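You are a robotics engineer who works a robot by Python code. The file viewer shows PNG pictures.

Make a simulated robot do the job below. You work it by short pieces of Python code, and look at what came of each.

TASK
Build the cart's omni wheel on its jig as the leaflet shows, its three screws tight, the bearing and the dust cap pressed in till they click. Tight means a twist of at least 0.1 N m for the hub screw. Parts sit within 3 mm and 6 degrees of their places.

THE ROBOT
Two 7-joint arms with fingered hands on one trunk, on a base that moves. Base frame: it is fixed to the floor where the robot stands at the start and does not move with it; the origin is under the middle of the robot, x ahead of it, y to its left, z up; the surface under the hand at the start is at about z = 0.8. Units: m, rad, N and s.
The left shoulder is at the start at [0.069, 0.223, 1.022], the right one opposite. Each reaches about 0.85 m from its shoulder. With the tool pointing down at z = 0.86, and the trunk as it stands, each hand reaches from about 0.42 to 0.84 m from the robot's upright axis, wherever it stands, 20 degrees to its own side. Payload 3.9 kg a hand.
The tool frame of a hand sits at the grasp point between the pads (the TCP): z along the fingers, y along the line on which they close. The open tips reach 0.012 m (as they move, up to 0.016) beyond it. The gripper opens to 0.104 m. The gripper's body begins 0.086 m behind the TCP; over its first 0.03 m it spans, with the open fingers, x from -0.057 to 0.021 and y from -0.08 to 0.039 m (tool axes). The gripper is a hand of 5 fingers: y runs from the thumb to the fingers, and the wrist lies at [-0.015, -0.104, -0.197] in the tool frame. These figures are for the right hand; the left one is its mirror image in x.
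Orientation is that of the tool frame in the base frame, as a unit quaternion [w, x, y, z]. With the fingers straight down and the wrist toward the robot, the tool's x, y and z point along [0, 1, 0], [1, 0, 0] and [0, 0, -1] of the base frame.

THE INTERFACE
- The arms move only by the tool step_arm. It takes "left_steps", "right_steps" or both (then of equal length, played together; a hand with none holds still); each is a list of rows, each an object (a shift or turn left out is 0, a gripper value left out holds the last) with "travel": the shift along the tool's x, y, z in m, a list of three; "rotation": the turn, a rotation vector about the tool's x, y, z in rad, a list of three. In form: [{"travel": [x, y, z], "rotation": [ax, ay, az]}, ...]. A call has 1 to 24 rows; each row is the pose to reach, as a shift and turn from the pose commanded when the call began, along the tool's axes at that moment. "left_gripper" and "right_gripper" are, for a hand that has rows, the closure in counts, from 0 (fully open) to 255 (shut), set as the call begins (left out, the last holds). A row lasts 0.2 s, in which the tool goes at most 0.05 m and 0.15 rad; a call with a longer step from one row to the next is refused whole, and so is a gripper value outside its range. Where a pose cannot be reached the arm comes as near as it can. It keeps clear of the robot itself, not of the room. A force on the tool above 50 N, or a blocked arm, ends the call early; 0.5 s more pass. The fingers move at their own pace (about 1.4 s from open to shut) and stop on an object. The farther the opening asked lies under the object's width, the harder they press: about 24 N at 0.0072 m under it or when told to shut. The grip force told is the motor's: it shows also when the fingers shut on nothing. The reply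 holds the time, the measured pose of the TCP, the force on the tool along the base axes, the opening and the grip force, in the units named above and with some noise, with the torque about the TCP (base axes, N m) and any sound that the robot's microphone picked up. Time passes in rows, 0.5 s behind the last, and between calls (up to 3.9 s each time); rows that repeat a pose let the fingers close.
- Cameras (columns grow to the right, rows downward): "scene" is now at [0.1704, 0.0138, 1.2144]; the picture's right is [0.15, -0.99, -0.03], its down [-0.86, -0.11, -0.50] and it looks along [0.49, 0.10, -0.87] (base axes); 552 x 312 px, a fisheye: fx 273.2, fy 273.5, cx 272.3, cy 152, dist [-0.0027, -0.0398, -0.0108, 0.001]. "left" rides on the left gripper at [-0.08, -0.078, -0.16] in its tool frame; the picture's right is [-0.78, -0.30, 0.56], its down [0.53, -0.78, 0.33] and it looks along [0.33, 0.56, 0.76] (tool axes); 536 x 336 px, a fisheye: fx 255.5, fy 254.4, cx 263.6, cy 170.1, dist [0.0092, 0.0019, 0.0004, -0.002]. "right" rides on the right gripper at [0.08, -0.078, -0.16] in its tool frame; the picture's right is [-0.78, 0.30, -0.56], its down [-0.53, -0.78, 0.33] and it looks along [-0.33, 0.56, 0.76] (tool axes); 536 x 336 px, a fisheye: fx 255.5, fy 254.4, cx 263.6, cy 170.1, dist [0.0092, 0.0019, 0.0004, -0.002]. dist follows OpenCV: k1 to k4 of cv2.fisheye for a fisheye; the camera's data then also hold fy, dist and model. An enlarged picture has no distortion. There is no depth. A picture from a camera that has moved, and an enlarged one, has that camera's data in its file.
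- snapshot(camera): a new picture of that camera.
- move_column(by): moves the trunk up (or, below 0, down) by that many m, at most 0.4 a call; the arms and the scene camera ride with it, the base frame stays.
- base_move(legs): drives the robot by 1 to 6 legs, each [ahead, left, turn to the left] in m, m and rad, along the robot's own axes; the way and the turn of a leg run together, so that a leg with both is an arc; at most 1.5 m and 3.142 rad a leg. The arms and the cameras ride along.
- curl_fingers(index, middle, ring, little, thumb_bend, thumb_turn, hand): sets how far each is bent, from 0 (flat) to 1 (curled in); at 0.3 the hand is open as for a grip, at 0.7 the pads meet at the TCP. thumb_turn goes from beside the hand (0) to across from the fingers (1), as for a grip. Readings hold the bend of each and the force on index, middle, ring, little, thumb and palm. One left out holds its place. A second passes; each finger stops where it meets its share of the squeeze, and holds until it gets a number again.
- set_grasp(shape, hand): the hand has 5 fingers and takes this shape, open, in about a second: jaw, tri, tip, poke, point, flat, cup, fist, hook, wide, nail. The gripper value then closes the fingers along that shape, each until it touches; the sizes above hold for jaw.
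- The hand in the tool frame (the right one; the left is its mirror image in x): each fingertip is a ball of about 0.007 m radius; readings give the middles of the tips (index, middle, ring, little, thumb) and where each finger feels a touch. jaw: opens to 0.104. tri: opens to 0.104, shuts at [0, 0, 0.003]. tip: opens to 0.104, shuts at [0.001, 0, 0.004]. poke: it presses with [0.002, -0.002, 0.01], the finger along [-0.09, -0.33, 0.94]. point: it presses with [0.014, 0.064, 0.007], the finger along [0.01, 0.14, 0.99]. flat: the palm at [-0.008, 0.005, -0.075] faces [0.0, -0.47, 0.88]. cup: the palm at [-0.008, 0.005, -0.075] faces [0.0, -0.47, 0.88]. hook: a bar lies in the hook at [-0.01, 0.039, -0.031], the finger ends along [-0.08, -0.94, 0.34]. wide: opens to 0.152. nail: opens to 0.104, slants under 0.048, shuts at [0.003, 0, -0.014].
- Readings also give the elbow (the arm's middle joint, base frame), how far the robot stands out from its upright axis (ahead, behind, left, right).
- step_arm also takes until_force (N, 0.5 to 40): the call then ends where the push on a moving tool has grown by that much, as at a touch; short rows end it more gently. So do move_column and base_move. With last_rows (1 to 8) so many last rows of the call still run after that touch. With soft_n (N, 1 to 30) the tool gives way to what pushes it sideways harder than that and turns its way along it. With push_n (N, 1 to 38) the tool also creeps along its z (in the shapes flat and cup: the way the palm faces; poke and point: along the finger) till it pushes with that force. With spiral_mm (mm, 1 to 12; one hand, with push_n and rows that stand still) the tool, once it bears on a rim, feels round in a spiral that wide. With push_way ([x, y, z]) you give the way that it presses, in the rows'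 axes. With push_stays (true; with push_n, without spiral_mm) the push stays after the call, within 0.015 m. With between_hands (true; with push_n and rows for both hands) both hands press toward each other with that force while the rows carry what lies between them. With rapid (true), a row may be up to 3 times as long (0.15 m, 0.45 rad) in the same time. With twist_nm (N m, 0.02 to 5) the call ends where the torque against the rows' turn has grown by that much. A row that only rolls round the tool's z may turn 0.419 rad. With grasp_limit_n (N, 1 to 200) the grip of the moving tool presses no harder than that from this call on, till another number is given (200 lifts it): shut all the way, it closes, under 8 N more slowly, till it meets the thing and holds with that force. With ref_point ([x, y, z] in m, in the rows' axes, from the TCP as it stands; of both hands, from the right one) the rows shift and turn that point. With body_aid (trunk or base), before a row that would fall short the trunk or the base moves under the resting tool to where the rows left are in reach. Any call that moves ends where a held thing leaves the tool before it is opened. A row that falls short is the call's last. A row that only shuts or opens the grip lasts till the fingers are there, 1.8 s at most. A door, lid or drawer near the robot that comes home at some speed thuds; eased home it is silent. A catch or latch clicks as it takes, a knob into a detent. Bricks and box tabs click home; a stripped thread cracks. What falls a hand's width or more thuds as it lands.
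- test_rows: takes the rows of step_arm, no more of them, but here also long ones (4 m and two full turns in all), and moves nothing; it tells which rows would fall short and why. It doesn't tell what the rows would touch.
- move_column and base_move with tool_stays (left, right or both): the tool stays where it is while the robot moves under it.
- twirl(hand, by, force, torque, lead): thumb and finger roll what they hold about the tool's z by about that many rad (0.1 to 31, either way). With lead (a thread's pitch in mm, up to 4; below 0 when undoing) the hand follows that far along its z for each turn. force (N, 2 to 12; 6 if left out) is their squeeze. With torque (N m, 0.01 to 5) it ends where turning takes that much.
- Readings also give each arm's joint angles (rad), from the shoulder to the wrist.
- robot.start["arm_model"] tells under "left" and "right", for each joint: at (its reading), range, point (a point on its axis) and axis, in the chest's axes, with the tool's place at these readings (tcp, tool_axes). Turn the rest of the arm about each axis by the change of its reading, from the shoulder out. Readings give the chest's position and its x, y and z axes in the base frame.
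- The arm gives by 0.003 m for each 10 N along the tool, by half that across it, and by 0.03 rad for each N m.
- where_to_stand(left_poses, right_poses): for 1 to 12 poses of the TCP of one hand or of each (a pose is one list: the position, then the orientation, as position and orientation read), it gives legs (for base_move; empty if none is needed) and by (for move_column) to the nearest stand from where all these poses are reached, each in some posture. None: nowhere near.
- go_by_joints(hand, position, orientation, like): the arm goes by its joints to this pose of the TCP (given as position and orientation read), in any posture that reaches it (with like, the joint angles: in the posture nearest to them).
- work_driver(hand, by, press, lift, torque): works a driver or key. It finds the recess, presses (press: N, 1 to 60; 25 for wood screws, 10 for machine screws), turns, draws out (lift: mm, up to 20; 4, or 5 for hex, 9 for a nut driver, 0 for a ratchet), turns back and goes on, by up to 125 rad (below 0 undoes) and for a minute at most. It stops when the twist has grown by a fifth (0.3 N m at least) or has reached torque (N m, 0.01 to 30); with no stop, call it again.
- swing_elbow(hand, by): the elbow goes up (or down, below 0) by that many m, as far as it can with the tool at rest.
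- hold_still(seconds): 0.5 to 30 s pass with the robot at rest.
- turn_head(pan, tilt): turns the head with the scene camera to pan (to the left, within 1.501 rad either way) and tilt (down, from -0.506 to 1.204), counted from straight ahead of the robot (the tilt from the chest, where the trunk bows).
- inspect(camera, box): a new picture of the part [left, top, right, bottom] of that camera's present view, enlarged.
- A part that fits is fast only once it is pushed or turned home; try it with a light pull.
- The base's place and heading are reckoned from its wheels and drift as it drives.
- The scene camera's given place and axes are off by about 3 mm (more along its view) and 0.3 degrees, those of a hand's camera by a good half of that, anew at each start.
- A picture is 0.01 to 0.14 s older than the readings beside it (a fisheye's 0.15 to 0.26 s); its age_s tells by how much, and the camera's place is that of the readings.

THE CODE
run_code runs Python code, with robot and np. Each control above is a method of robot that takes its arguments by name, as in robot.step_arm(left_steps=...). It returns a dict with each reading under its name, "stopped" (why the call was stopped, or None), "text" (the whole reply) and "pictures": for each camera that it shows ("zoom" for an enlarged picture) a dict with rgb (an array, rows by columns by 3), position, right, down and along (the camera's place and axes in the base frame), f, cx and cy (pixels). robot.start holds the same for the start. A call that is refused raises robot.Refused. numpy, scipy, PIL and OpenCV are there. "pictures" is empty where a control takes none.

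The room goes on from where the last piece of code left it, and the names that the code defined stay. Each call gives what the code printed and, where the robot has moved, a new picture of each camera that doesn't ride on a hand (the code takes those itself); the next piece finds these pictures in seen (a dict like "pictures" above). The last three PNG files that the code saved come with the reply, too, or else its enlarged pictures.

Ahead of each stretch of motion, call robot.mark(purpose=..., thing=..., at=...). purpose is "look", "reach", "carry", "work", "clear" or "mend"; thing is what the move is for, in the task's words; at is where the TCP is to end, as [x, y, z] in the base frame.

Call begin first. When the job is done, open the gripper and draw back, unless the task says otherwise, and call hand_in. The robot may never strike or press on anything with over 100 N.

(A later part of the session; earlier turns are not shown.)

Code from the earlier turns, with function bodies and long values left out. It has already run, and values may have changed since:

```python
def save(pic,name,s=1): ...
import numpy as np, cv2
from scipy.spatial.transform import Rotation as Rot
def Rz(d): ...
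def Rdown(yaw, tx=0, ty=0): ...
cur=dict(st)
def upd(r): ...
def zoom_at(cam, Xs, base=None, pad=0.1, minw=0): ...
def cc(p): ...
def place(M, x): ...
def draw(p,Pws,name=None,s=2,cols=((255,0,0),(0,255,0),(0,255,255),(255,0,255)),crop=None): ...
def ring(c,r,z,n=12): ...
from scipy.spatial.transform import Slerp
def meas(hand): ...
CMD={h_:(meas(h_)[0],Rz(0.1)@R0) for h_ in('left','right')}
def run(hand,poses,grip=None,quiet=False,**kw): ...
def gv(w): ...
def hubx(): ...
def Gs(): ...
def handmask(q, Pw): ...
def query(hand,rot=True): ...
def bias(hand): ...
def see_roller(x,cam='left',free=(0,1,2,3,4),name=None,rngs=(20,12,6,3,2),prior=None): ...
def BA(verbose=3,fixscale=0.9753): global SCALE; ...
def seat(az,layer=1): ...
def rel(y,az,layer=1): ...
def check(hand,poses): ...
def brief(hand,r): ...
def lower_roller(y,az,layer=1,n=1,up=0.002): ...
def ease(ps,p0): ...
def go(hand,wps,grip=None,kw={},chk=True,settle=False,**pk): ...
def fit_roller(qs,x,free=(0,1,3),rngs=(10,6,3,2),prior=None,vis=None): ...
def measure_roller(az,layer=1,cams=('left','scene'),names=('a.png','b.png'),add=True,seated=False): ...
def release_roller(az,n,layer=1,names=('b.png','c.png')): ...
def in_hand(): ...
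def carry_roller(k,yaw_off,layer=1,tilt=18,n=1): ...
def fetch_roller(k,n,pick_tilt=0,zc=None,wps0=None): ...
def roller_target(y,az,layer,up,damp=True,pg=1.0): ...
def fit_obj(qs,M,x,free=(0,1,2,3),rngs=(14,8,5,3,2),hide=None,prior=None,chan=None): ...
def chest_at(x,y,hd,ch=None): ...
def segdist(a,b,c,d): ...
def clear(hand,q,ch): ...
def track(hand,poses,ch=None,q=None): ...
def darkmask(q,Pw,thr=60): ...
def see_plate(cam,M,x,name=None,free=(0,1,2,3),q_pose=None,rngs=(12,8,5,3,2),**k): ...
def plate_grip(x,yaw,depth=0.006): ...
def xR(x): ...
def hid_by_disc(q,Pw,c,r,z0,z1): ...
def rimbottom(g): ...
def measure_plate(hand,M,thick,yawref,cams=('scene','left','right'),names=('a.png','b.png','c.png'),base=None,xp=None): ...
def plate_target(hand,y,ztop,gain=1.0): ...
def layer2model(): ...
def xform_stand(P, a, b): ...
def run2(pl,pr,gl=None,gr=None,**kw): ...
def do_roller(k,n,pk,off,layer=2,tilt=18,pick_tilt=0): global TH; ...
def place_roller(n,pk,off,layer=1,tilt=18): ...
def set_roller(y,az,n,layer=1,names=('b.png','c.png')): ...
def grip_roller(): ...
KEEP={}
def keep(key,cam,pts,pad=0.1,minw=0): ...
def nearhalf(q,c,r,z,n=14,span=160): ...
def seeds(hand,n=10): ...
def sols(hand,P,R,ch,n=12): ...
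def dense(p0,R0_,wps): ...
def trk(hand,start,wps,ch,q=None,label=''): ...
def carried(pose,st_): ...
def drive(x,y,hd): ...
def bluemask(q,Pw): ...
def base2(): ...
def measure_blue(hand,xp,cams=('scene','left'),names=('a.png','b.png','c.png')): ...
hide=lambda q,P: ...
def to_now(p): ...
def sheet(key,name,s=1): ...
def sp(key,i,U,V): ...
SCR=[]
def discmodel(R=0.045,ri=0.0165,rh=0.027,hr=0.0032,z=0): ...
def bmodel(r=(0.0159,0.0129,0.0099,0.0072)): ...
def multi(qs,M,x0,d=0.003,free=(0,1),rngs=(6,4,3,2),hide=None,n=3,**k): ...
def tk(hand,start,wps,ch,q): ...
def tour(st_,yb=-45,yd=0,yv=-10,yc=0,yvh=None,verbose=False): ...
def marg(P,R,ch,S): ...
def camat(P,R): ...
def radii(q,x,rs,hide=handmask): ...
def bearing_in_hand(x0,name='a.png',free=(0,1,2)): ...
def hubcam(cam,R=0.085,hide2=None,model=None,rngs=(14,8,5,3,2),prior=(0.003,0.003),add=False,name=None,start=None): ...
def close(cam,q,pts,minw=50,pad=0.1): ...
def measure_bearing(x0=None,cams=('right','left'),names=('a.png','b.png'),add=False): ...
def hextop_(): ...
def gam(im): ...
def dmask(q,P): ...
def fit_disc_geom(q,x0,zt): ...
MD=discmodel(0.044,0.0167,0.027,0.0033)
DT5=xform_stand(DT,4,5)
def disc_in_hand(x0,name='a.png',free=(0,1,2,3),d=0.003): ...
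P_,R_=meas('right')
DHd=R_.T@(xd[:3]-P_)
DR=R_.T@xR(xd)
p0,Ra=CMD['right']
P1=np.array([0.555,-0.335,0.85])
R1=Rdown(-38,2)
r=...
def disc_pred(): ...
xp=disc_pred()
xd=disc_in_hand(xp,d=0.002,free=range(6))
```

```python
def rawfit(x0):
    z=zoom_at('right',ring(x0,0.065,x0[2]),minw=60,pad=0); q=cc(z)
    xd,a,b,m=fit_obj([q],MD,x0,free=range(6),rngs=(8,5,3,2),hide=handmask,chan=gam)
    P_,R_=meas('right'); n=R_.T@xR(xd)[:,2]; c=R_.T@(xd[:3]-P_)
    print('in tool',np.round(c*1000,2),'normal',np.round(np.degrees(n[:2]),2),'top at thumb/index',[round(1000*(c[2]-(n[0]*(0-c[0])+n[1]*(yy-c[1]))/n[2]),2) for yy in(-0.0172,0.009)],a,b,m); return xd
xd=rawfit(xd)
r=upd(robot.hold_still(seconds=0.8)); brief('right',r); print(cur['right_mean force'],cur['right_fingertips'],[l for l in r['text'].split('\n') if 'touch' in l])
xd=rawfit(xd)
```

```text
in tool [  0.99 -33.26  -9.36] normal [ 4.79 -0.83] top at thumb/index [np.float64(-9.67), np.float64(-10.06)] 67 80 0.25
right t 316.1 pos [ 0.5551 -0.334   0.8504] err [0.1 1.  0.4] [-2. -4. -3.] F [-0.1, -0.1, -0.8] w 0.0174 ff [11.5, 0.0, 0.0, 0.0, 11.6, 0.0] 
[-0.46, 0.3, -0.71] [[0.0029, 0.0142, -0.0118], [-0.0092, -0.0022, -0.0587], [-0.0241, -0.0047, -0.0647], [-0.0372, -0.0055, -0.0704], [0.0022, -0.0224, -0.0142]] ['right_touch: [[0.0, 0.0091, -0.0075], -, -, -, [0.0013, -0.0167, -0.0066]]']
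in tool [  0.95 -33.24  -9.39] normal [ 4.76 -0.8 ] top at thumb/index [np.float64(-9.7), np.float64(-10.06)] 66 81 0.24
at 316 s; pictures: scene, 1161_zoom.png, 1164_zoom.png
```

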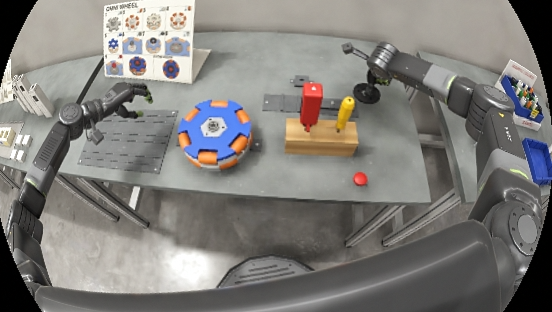

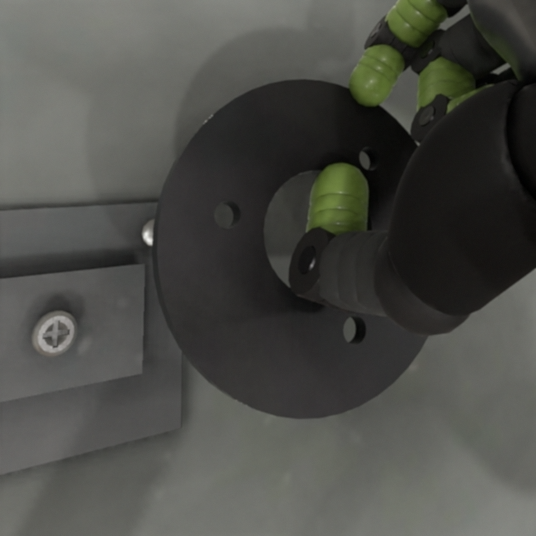

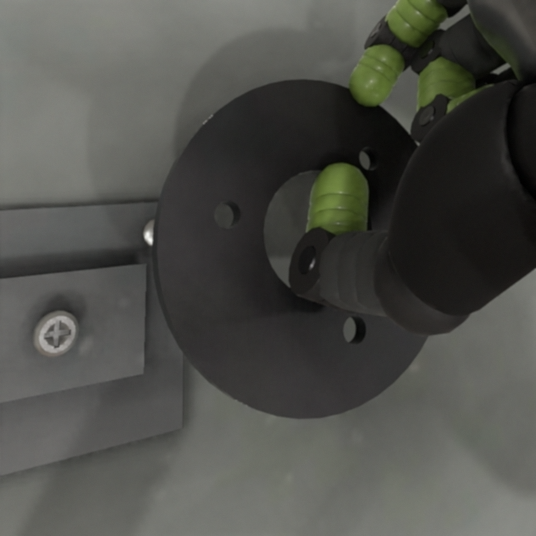

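```python
P_,R_=meas('right'); DHd=R_.T@(xd[:3]-P_); DR=R_.T@xR(xd); p0,Ra=CMD['right']; x=hubx(); ZT=x[2]+0.0459
Rt=Rz(x[3]+120)@DR.T; Pt=np.r_[x[:2],ZT+0.006+0.006+0.008]-Rt@DHd; sl=Slerp([0,1],Rot.from_matrix([Ra,Rt])); print(Pt)
wps=[(np.array([0.585,-0.22,0.935]),sl(0.15).as_matrix(),0.05),(np.array([0.575,0.02,0.945]),sl(0.6).as_matrix(),0.07),(Pt+[0.008,-0.008,0.035],Rt,0.025),(Pt,Rt)]
o=track('right',dense(p0,Ra,wps)); print(max(a[1] for a in o),min(a[2] for a in o),min(a[3] for a in o),np.round(o[-1][0],2))
robot.mark(purpose='carry',thing='black disc',at=(Pt-[0,0,0.011]).tolist())
assert min(a[3] for a in o)>0.03
r=go('right',wps,start_slow=0.006,end_slow=0.004,acc=0.007,vmax=0.034,wmax=0.1,settle=True)
print(cur['right_joint angles'],[l for l in r['text'].split('\n') if 'touch' in l])
def measure_disc(x0,cams=('right','left'),names=('a.png','b.png','c.png'),free=range(6),d=0.002):
    x=hubx(); x0=np.array(x0,float); qs=[]
    hd_=lambda q,P:handmask(q,P)
    for cam in cams:
        q=hubcam(cam,R=0.1 if cam!='left' else 0.085,hide2=lambda q,P:hid_by_disc(q,P,x0,0.047,x0[2]-0.006,x0[2])|(np.linalg.norm(P[:,:2]-x0[:2],axis=1)<0.04),rngs=(10,6,4,3,2)); qs.append(close(cam,q,ring(x0,0.05,x0[2]-0.003),minw=55,pad=0.05))
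    def rep(nm,y,inf):
        n=xR(y)[:,2]; print(' ',nm,'top off mm',np.round((y[:3]-x[:3]-[0,0,0.0459])*1000,2),'yaw',round((y[3]-x[3]+60)%120-60,2),'tilt',np.round(np.degrees(y[4:]),2),inf)
    y,a,b,m=multi(qs[:1],MD,x0,d=d,free=(0,1,3),rngs=(10,6,4,2),hide=hd_,chan=gam)
    y,a,b,m=fit_obj(qs[:1],MD,y,free=free,rngs=(6,4,3,2),hide=hd_,chan=gam); rep(cams[0],y,(a,b,m))
    y,a,b,m=fit_obj(qs,MD,y,free=free,rngs=(8,5,3,2),hide=hd_,chan=gam); rep('all',y,(a,b,m))
    for q,nm in zip(qs,names): draw(q,[place(MD,y)[0],place(hextop_(),x)[0]],nm)
    return y
y=measure_disc(disc_pred())
```

```text
[0.4608 0.1656 0.8905]
4.754416221591943e-16 0.5061666876328279 0.05059564472218962 [ 1.24  0.19 -1.62  1.31 -2.26  0.85 -2.3 ]
right t 322.4 pos [0.4607 0.1647 0.8903] err [-0.1 -0.9 -0.2] [ 5. -0. -0.] F [0.0, -0.4, 0.2] w 0.0174 ff [10.5, 0.1, 0.1, 0.1, 10.7, 0.1] 
[1.243, 0.206, -1.635, 1.33, -2.267, 0.84, -2.288] ['right_touch: [[-0.0013, 0.0087, -0.007], -, -, -, [0.0012, -0.017, -0.0069]]']
right hub fit 120 127 0.16 shift mm [ 0.17 -0.06 -1.07] rot mrad [-0.9  2.6  0.4]
left hub fit 134 140 0.05 shift mm [-0.05 -0.01  0.52] rot mrad [-0.   0.6 -0.1]
  right top off mm [-0.02 -1.68 19.18] yaw 0.31 tilt [ 0.95 -1.62] (57, 85, 0.31)
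  all top off mm [-0.02 -1.65 19.13] yaw 0.92 tilt [ 0.84 -1.32] (135, 177, 0.22)
at 322 s; pictures: scene, a.png, b.png
```

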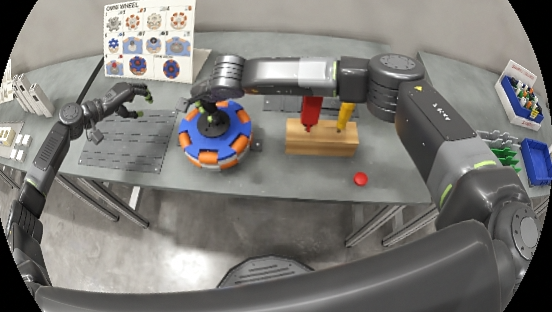

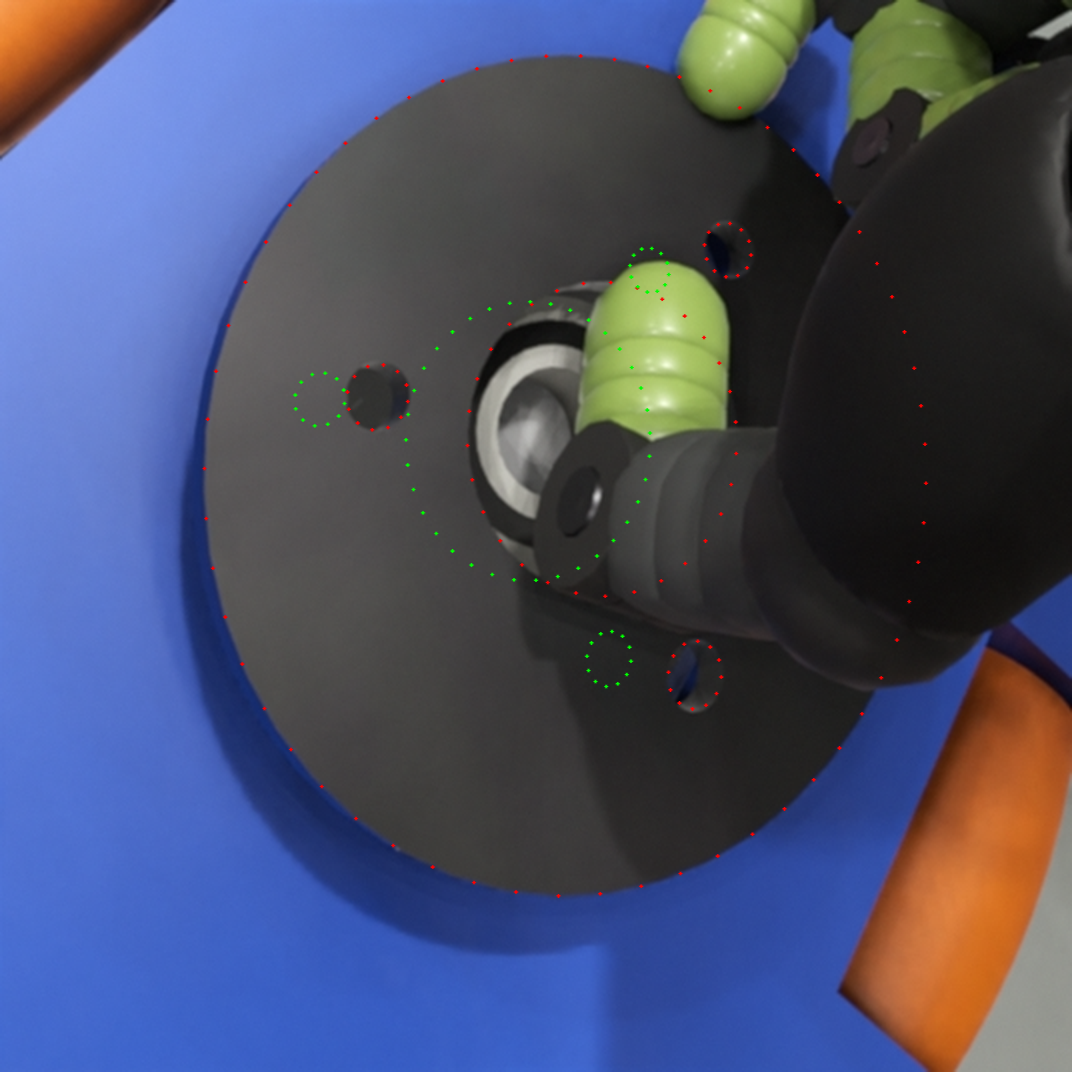

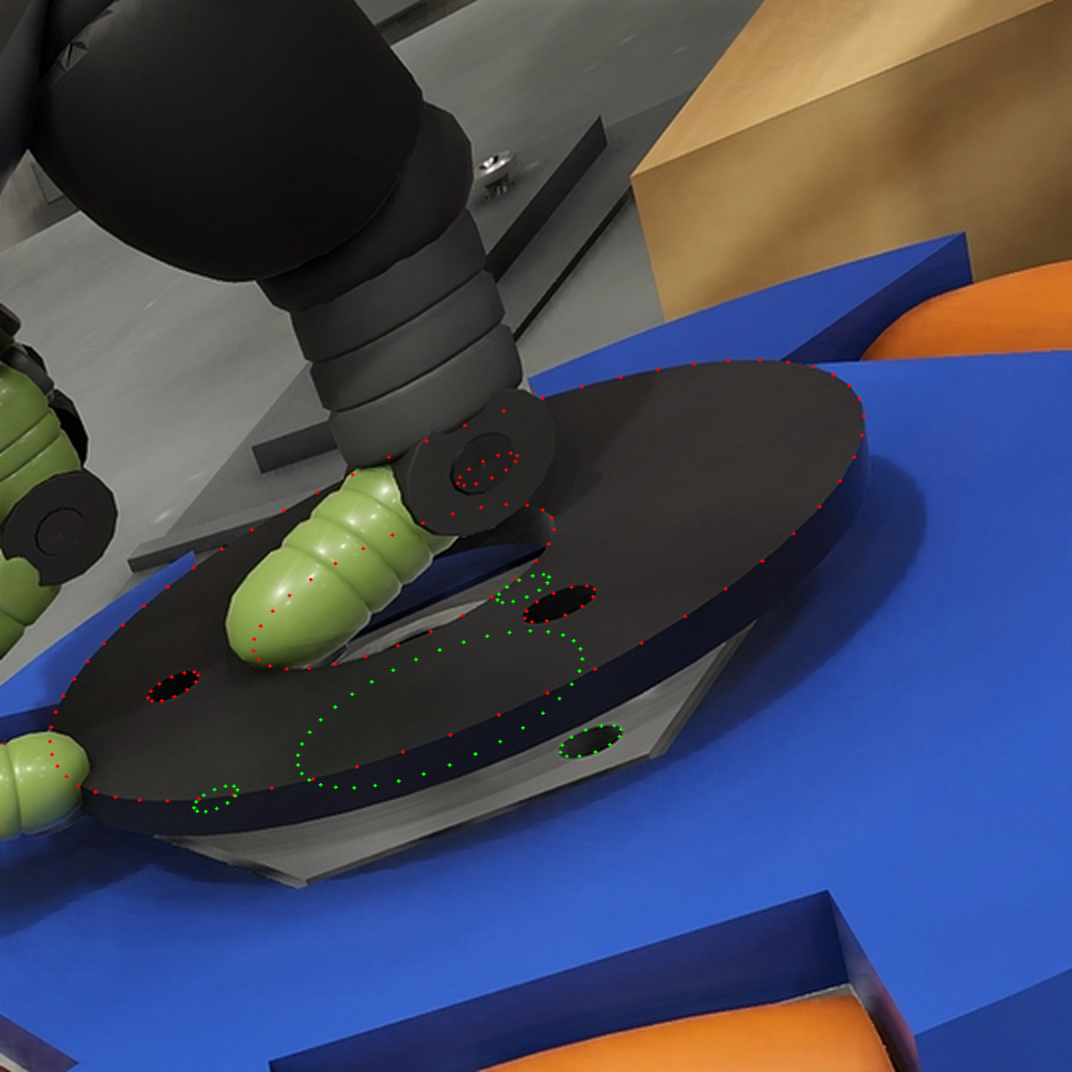

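```python
def disc_target(y,ztop,gain=0.85,yaw0=0):
    x=hubx(); p0,Ra=CMD['right']; dyaw=-((y[3]-x[3]+60)%120-60)+yaw0
    Rn=Rz(dyaw)@Rot.from_rotvec([-y[4],-y[5],0]).as_matrix()@Ra
    return p0+np.r_[gain*(x[:2]-y[:2]),ZT+ztop-y[2]]+Ra@DHd-Rn@DHd,Rn
y_=y.copy(); y_[3]-=0.2
P1,R1=disc_target(y_,0.013,gain=0.75)
r=go('right',[(P1,R1)],settle=True,chk=False,start_slow=0.004,end_slow=0.004)
y=measure_disc(np.r_[x[:2],ZT+0.013,x[3]+120,0,0])
```

```text
right t 323.6 pos [0.46   0.167  0.8837] err [-0.8  0.7  0.2] [-1. -4.  2.] F [0.0, 0.4, -0.7] w 0.0174 ff [10.5, 0.0, 0.0, 0.0, 10.7, 0.0] 
right hub fit 101 113 0.16 shift mm [-0.69 -0.33 -1.21] rot mrad [-0.1  2.   0.6]
left hub fit 135 147 0.05 shift mm [-0.13 -0.01  0.7 ] rot mrad [0.5 0.  0.6]
  right top off mm [ 0.3   0.16 13.17] yaw 0.02 tilt [-0.02 -0.41] (64, 88, 0.36)
  all top off mm [ 0.27  0.19 13.11] yaw 0.14 tilt [-0.13 -0.1 ] (138, 174, 0.2)
at 324 s; pictures: scene, a.png, b.png
```

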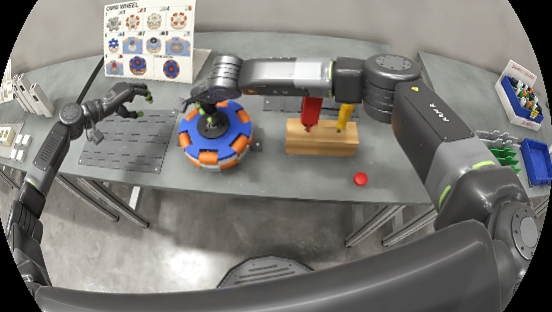

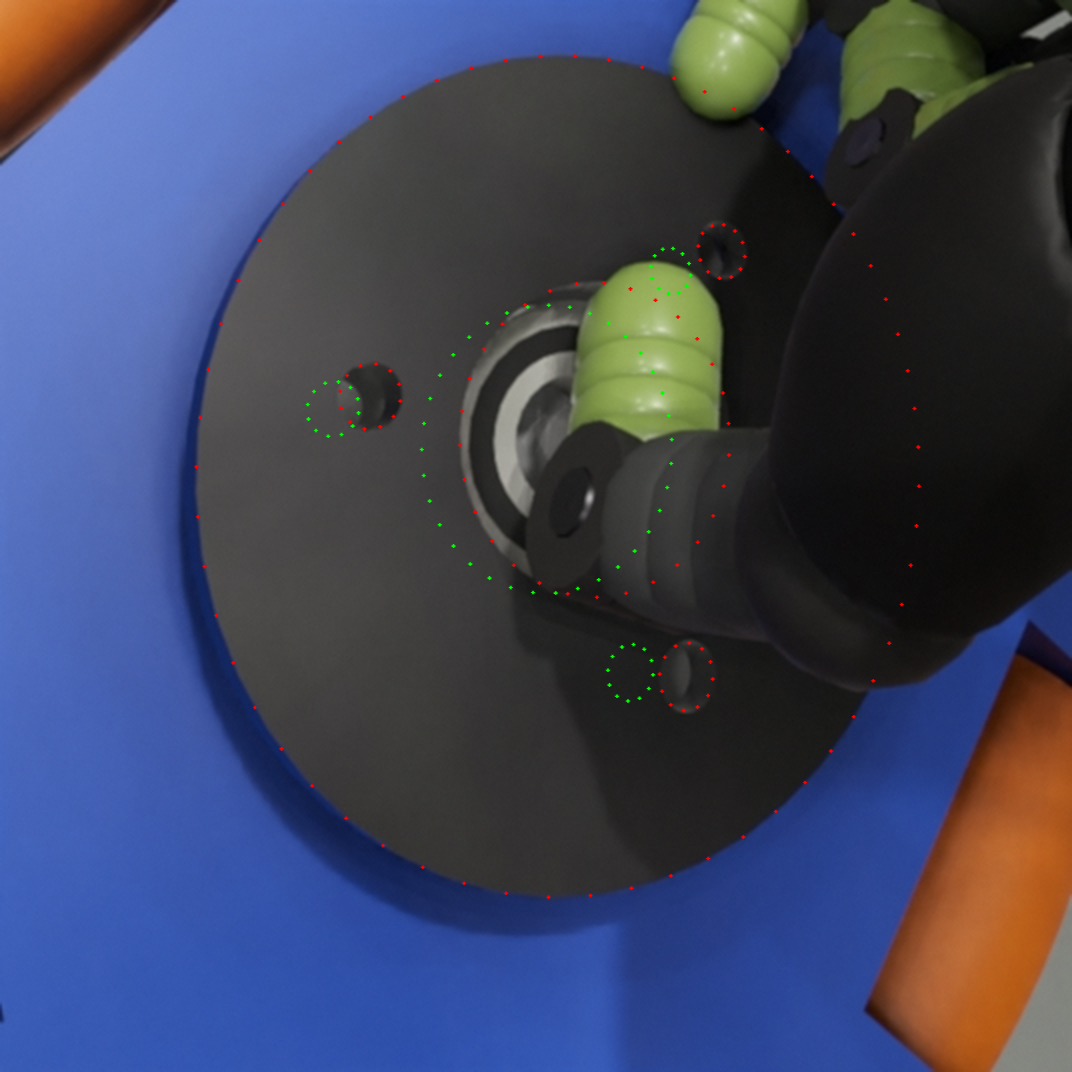

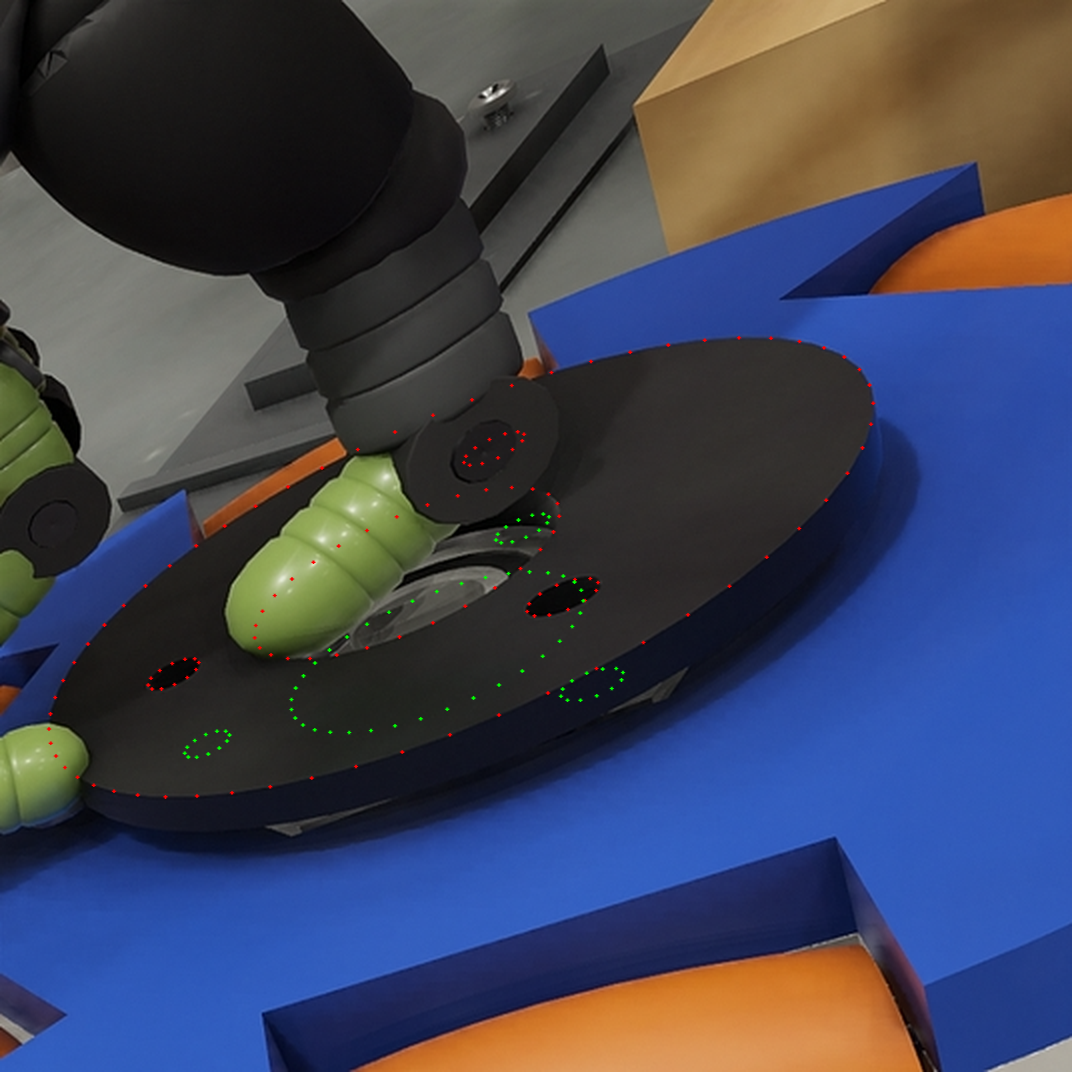

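```python
p0,Ra=CMD['right']
r=run('right',[(p0+[-0.0002,-0.0001,-h_],Ra) for h_ in(0.001,0.002,0.003,0.0038,0.0046,0.0054,0.0062)],until_force=2)
if r['stopped']: CMD['right']=query('right')
print([l for l in r['text'].split('\n') if 'touch' in l],CMD['right'][0]-p0)
y=measure_disc(np.r_[x[:2],ZT+0.009,x[3]+120,0,0])
```

```text
right t 325.3 pos [0.4612 0.1652 0.8798] err [0. 0. 0.] [-1. -4.  2.] F [-0.4, -0.2, 0.8] w 0.0174 ff [10.9, 0.1, 0.0, 0.2, 12.2, 0.0] STOP:stopped in row 6 (right hand): the force on the tool changed by as much as was asked; the commanded pose now lies on the row's line, as far along as t
['right_touch: [[-0.0009, 0.0097, -0.0069], -, -, -, [0.0008, -0.0167, -0.0073]]'] [-0.0003 -0.0003 -0.004 ]
right hub fit 109 119 0.16 shift mm [ 0.67  0.48 -0.7 ] rot mrad [ 0.9  1.4 -0.2]
left hub fit 131 141 0.06 shift mm [-0.09  0.08  0.7 ] rot mrad [0.7 0.1 0.9]
  right top off mm [-0.22 -0.28  9.63] yaw -0.12 tilt [-0.22 -0.21] (64, 85, 0.28)
  all top off mm [-0.25 -0.26  9.68] yaw 0.06 tilt [-0.23  0.03] (142, 171, 0.21)
at 325 s; pictures: scene, a.png, b.png
```

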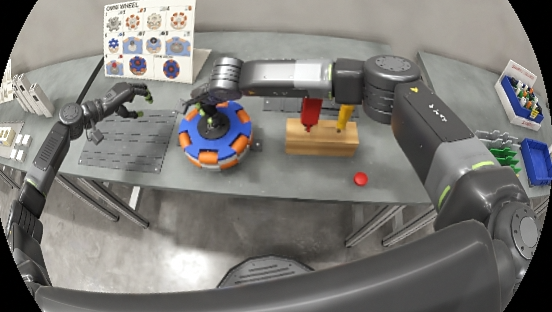

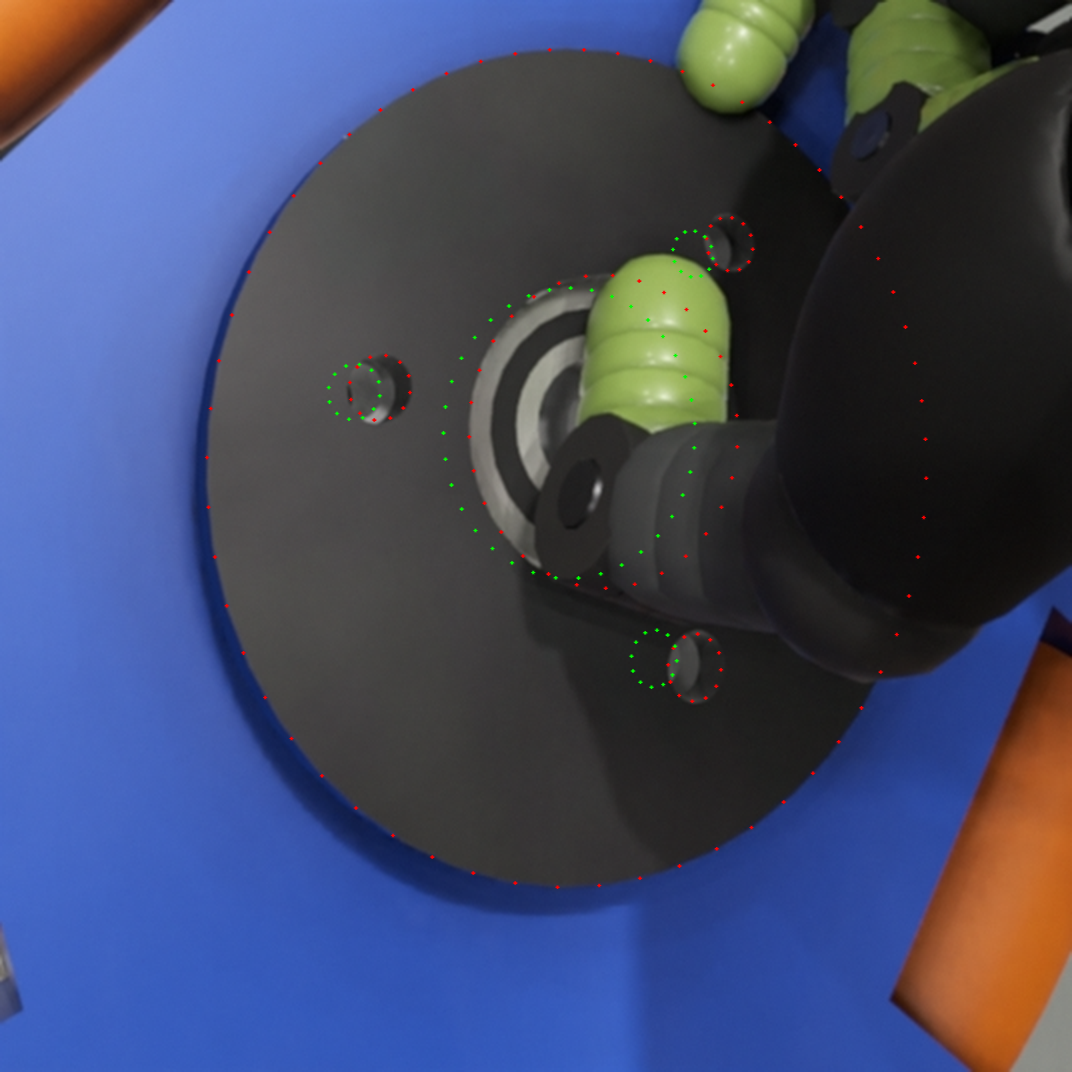

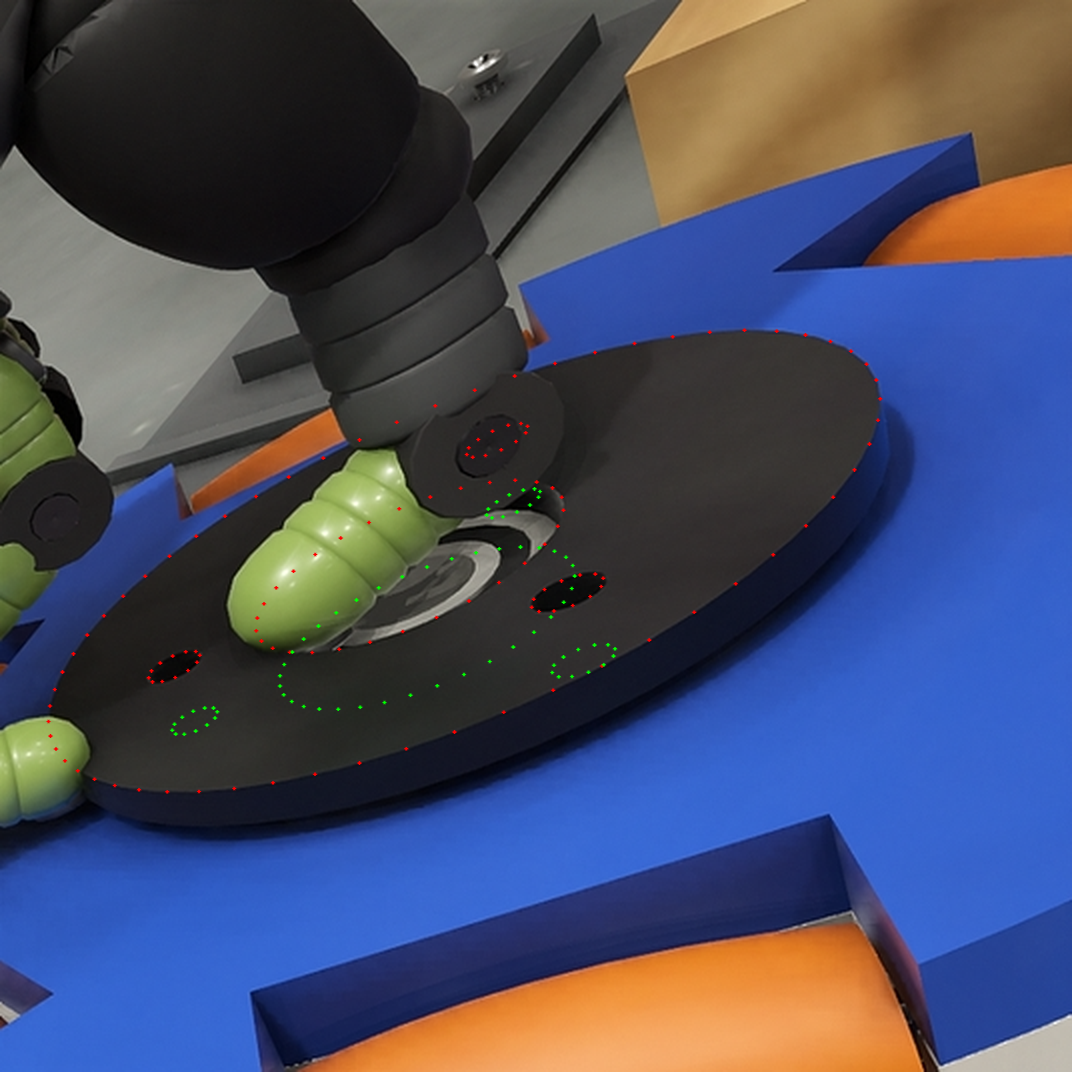

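```python
p0,Ra=CMD['right']; robot.mark(purpose='clear',thing='black disc',at=(p0+[0,0,0.003]).tolist())
r=run('right',[(p0+[0,0,h_],Ra) for h_ in(0,0,0.0005,0.0015,0.003)],grip=gv(0.030))
print([l for l in r['text'].split('\n') if 'touch' in l])
y=measure_disc(np.r_[x[:2],ZT+0.006,x[3]+120,0,0])
```

```text
right t 327.5 pos [0.4602 0.167  0.8804] err [-0.3  0.9 -2.1] [-3. -3.  2.] F [0.0, 0.1, -0.1] w 0.0298 ff [0.0, 0.1, 0.0, 0.0, 0.1, 0.0] 
[]
right hub fit 104 111 0.12 shift mm [-0.9   0.77  1.96] rot mrad [ 0.6  1.7 -0.1]
left hub fit 129 140 0.05 shift mm [-0.08  0.04  0.68] rot mrad [ 0.6 -0.2  0.8]
  right top off mm [-0.25 -0.2   5.92] yaw 0.44 tilt [-0.04 -0.39] (67, 84, 0.22)
  all top off mm [-0.29 -0.19  5.83] yaw 0.73 tilt [-0.    0.03] (140, 182, 0.24)
at 327 s; pictures: scene, a.png, b.png
```

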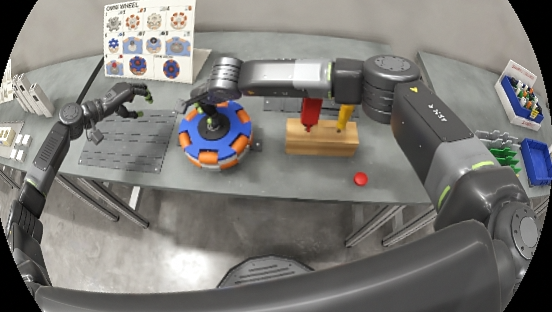

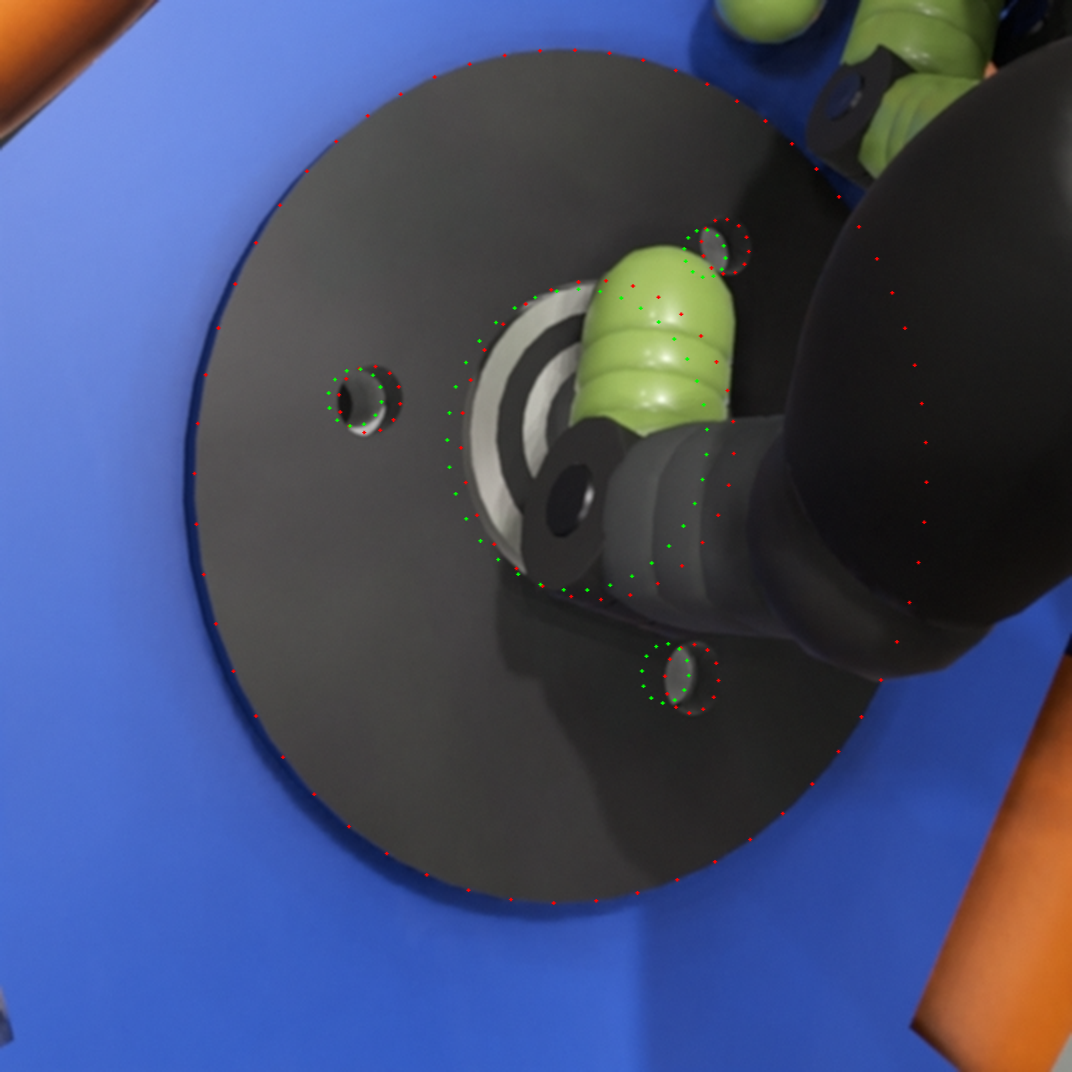

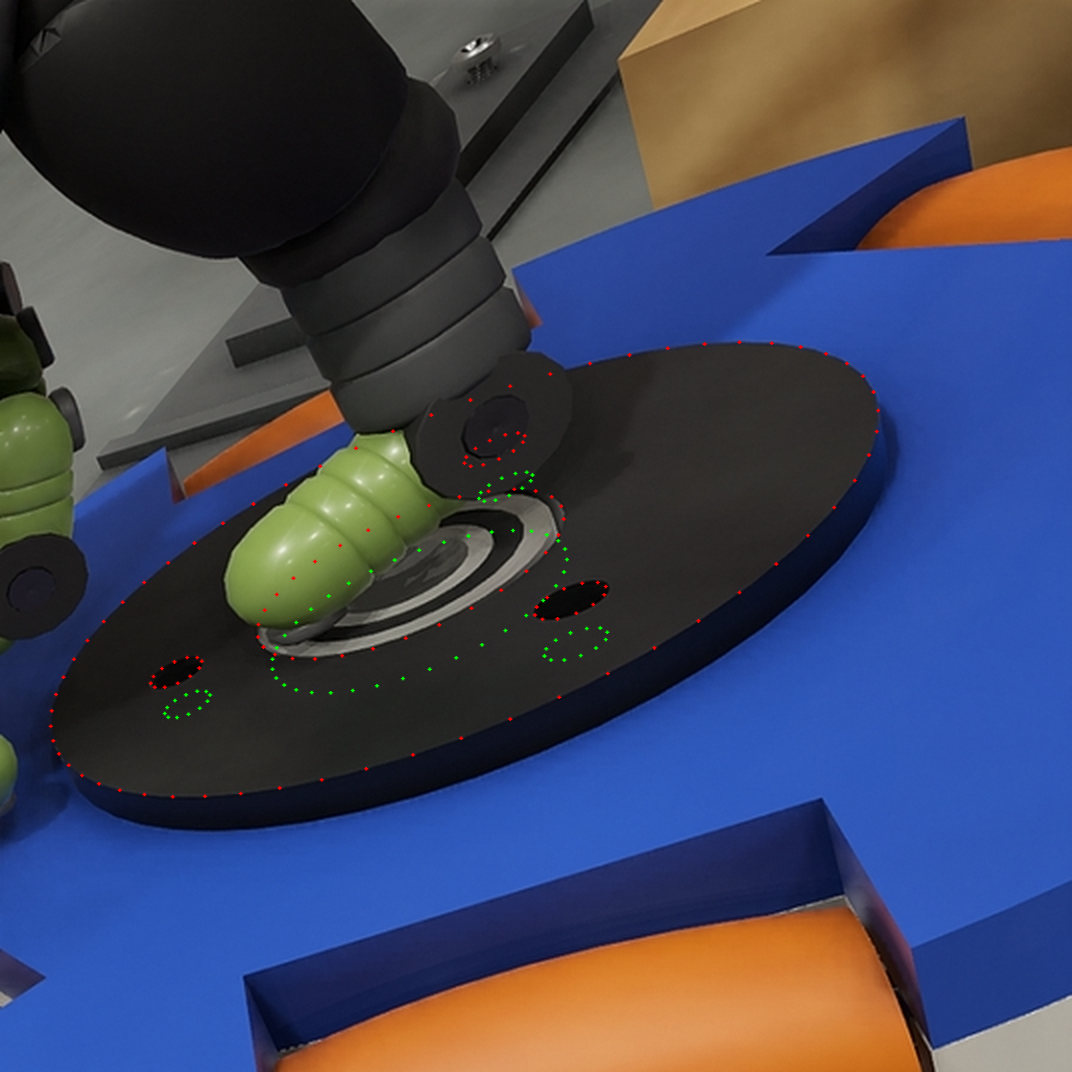

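```python
YD=y.copy(); p0,Ra=CMD['right']; Rv=Rdown(-10.6); Pv=np.r_[DT5[:2],1.057]-Rv@[0.0015,0,0]
wps=[(p0+[0,0,0.04],Ra,0.02),(np.array([0.425,0.0,1.062]),Rdown(0),0.05),(Pv,Rv)]
o=track('right',dense(p0,Ra,wps)); print(max(a[1] for a in o),min(a[2] for a in o),[round(a[3],3) for a in o],np.round(o[-1][0],2))
robot.mark(purpose='reach',thing='electric driver',at=[float(Pv[0]),float(Pv[1]),0.984])
r=go('right',wps,start_slow=0.01,end_slow=0.008,acc=0.012,settle=True,kw=dict(grasp_limit_n=200))
r=upd(robot.set_grasp(shape='tri',hand='right')); print(cur['right_joint angles'])
zr=zoom_at('right',np.vstack([ring(DT5,0.04,1.025),ring(DT5,0.03,0.87)])); save(zr,'a.png',2)
zs=zoom_at('scene',np.vstack([ring(DT5,0.05,1.05),ring(DT5,0.03,0.87)])); save(zs,'b.png',2)
y=measure_disc(YD,cams=('scene','left'),names=('c.png',))
```

```text
3.1852438877994885e-16 0.36316494641930186 [np.float64(0.066), np.float64(0.079), np.float64(0.091), np.float64(0.104), np.float64(0.09), np.float64(0.078), np.float64(0.071), np.float64(0.067), np.float64(0.061), np.float64(0.054), np.float64(0.047), np.float64(0.047)] [ 1.5   0.85 -1.51  2.15 -2.25  1.6  -1.59]
right t 330.9 pos [ 0.402  -0.096   1.0568] err [-0.8  0.5 -0.2] [-1.  4. -2.] F [1.1, -0.1, -0.3] w 0.0298 ff [0.0, 0.0, 0.0, 0.0, 0.1, 0.0] 
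[1.51, 0.85, -1.513, 2.152, -2.244, 1.593, -1.59]
scene hub fit 168 169 0.06 shift mm [-0.94 -0.    0.6 ] rot mrad [ 0.3  0.4 -1.4]
left hub fit 145 150 0.05 shift mm [-1.41 -0.05  1.23] rot mrad [ 0.5 -2.1 -0.2]
  scene top off mm [0.61 0.28 4.9 ] yaw 0.96 tilt [-0.02 -0.11] (93, 111, 0.13)
  all top off mm [-0.37  0.06  6.03] yaw 0.91 tilt [0.01 0.07] (196, 236, 0.29)
at 340 s; pictures: scene, a.png, b.png, c.png
```

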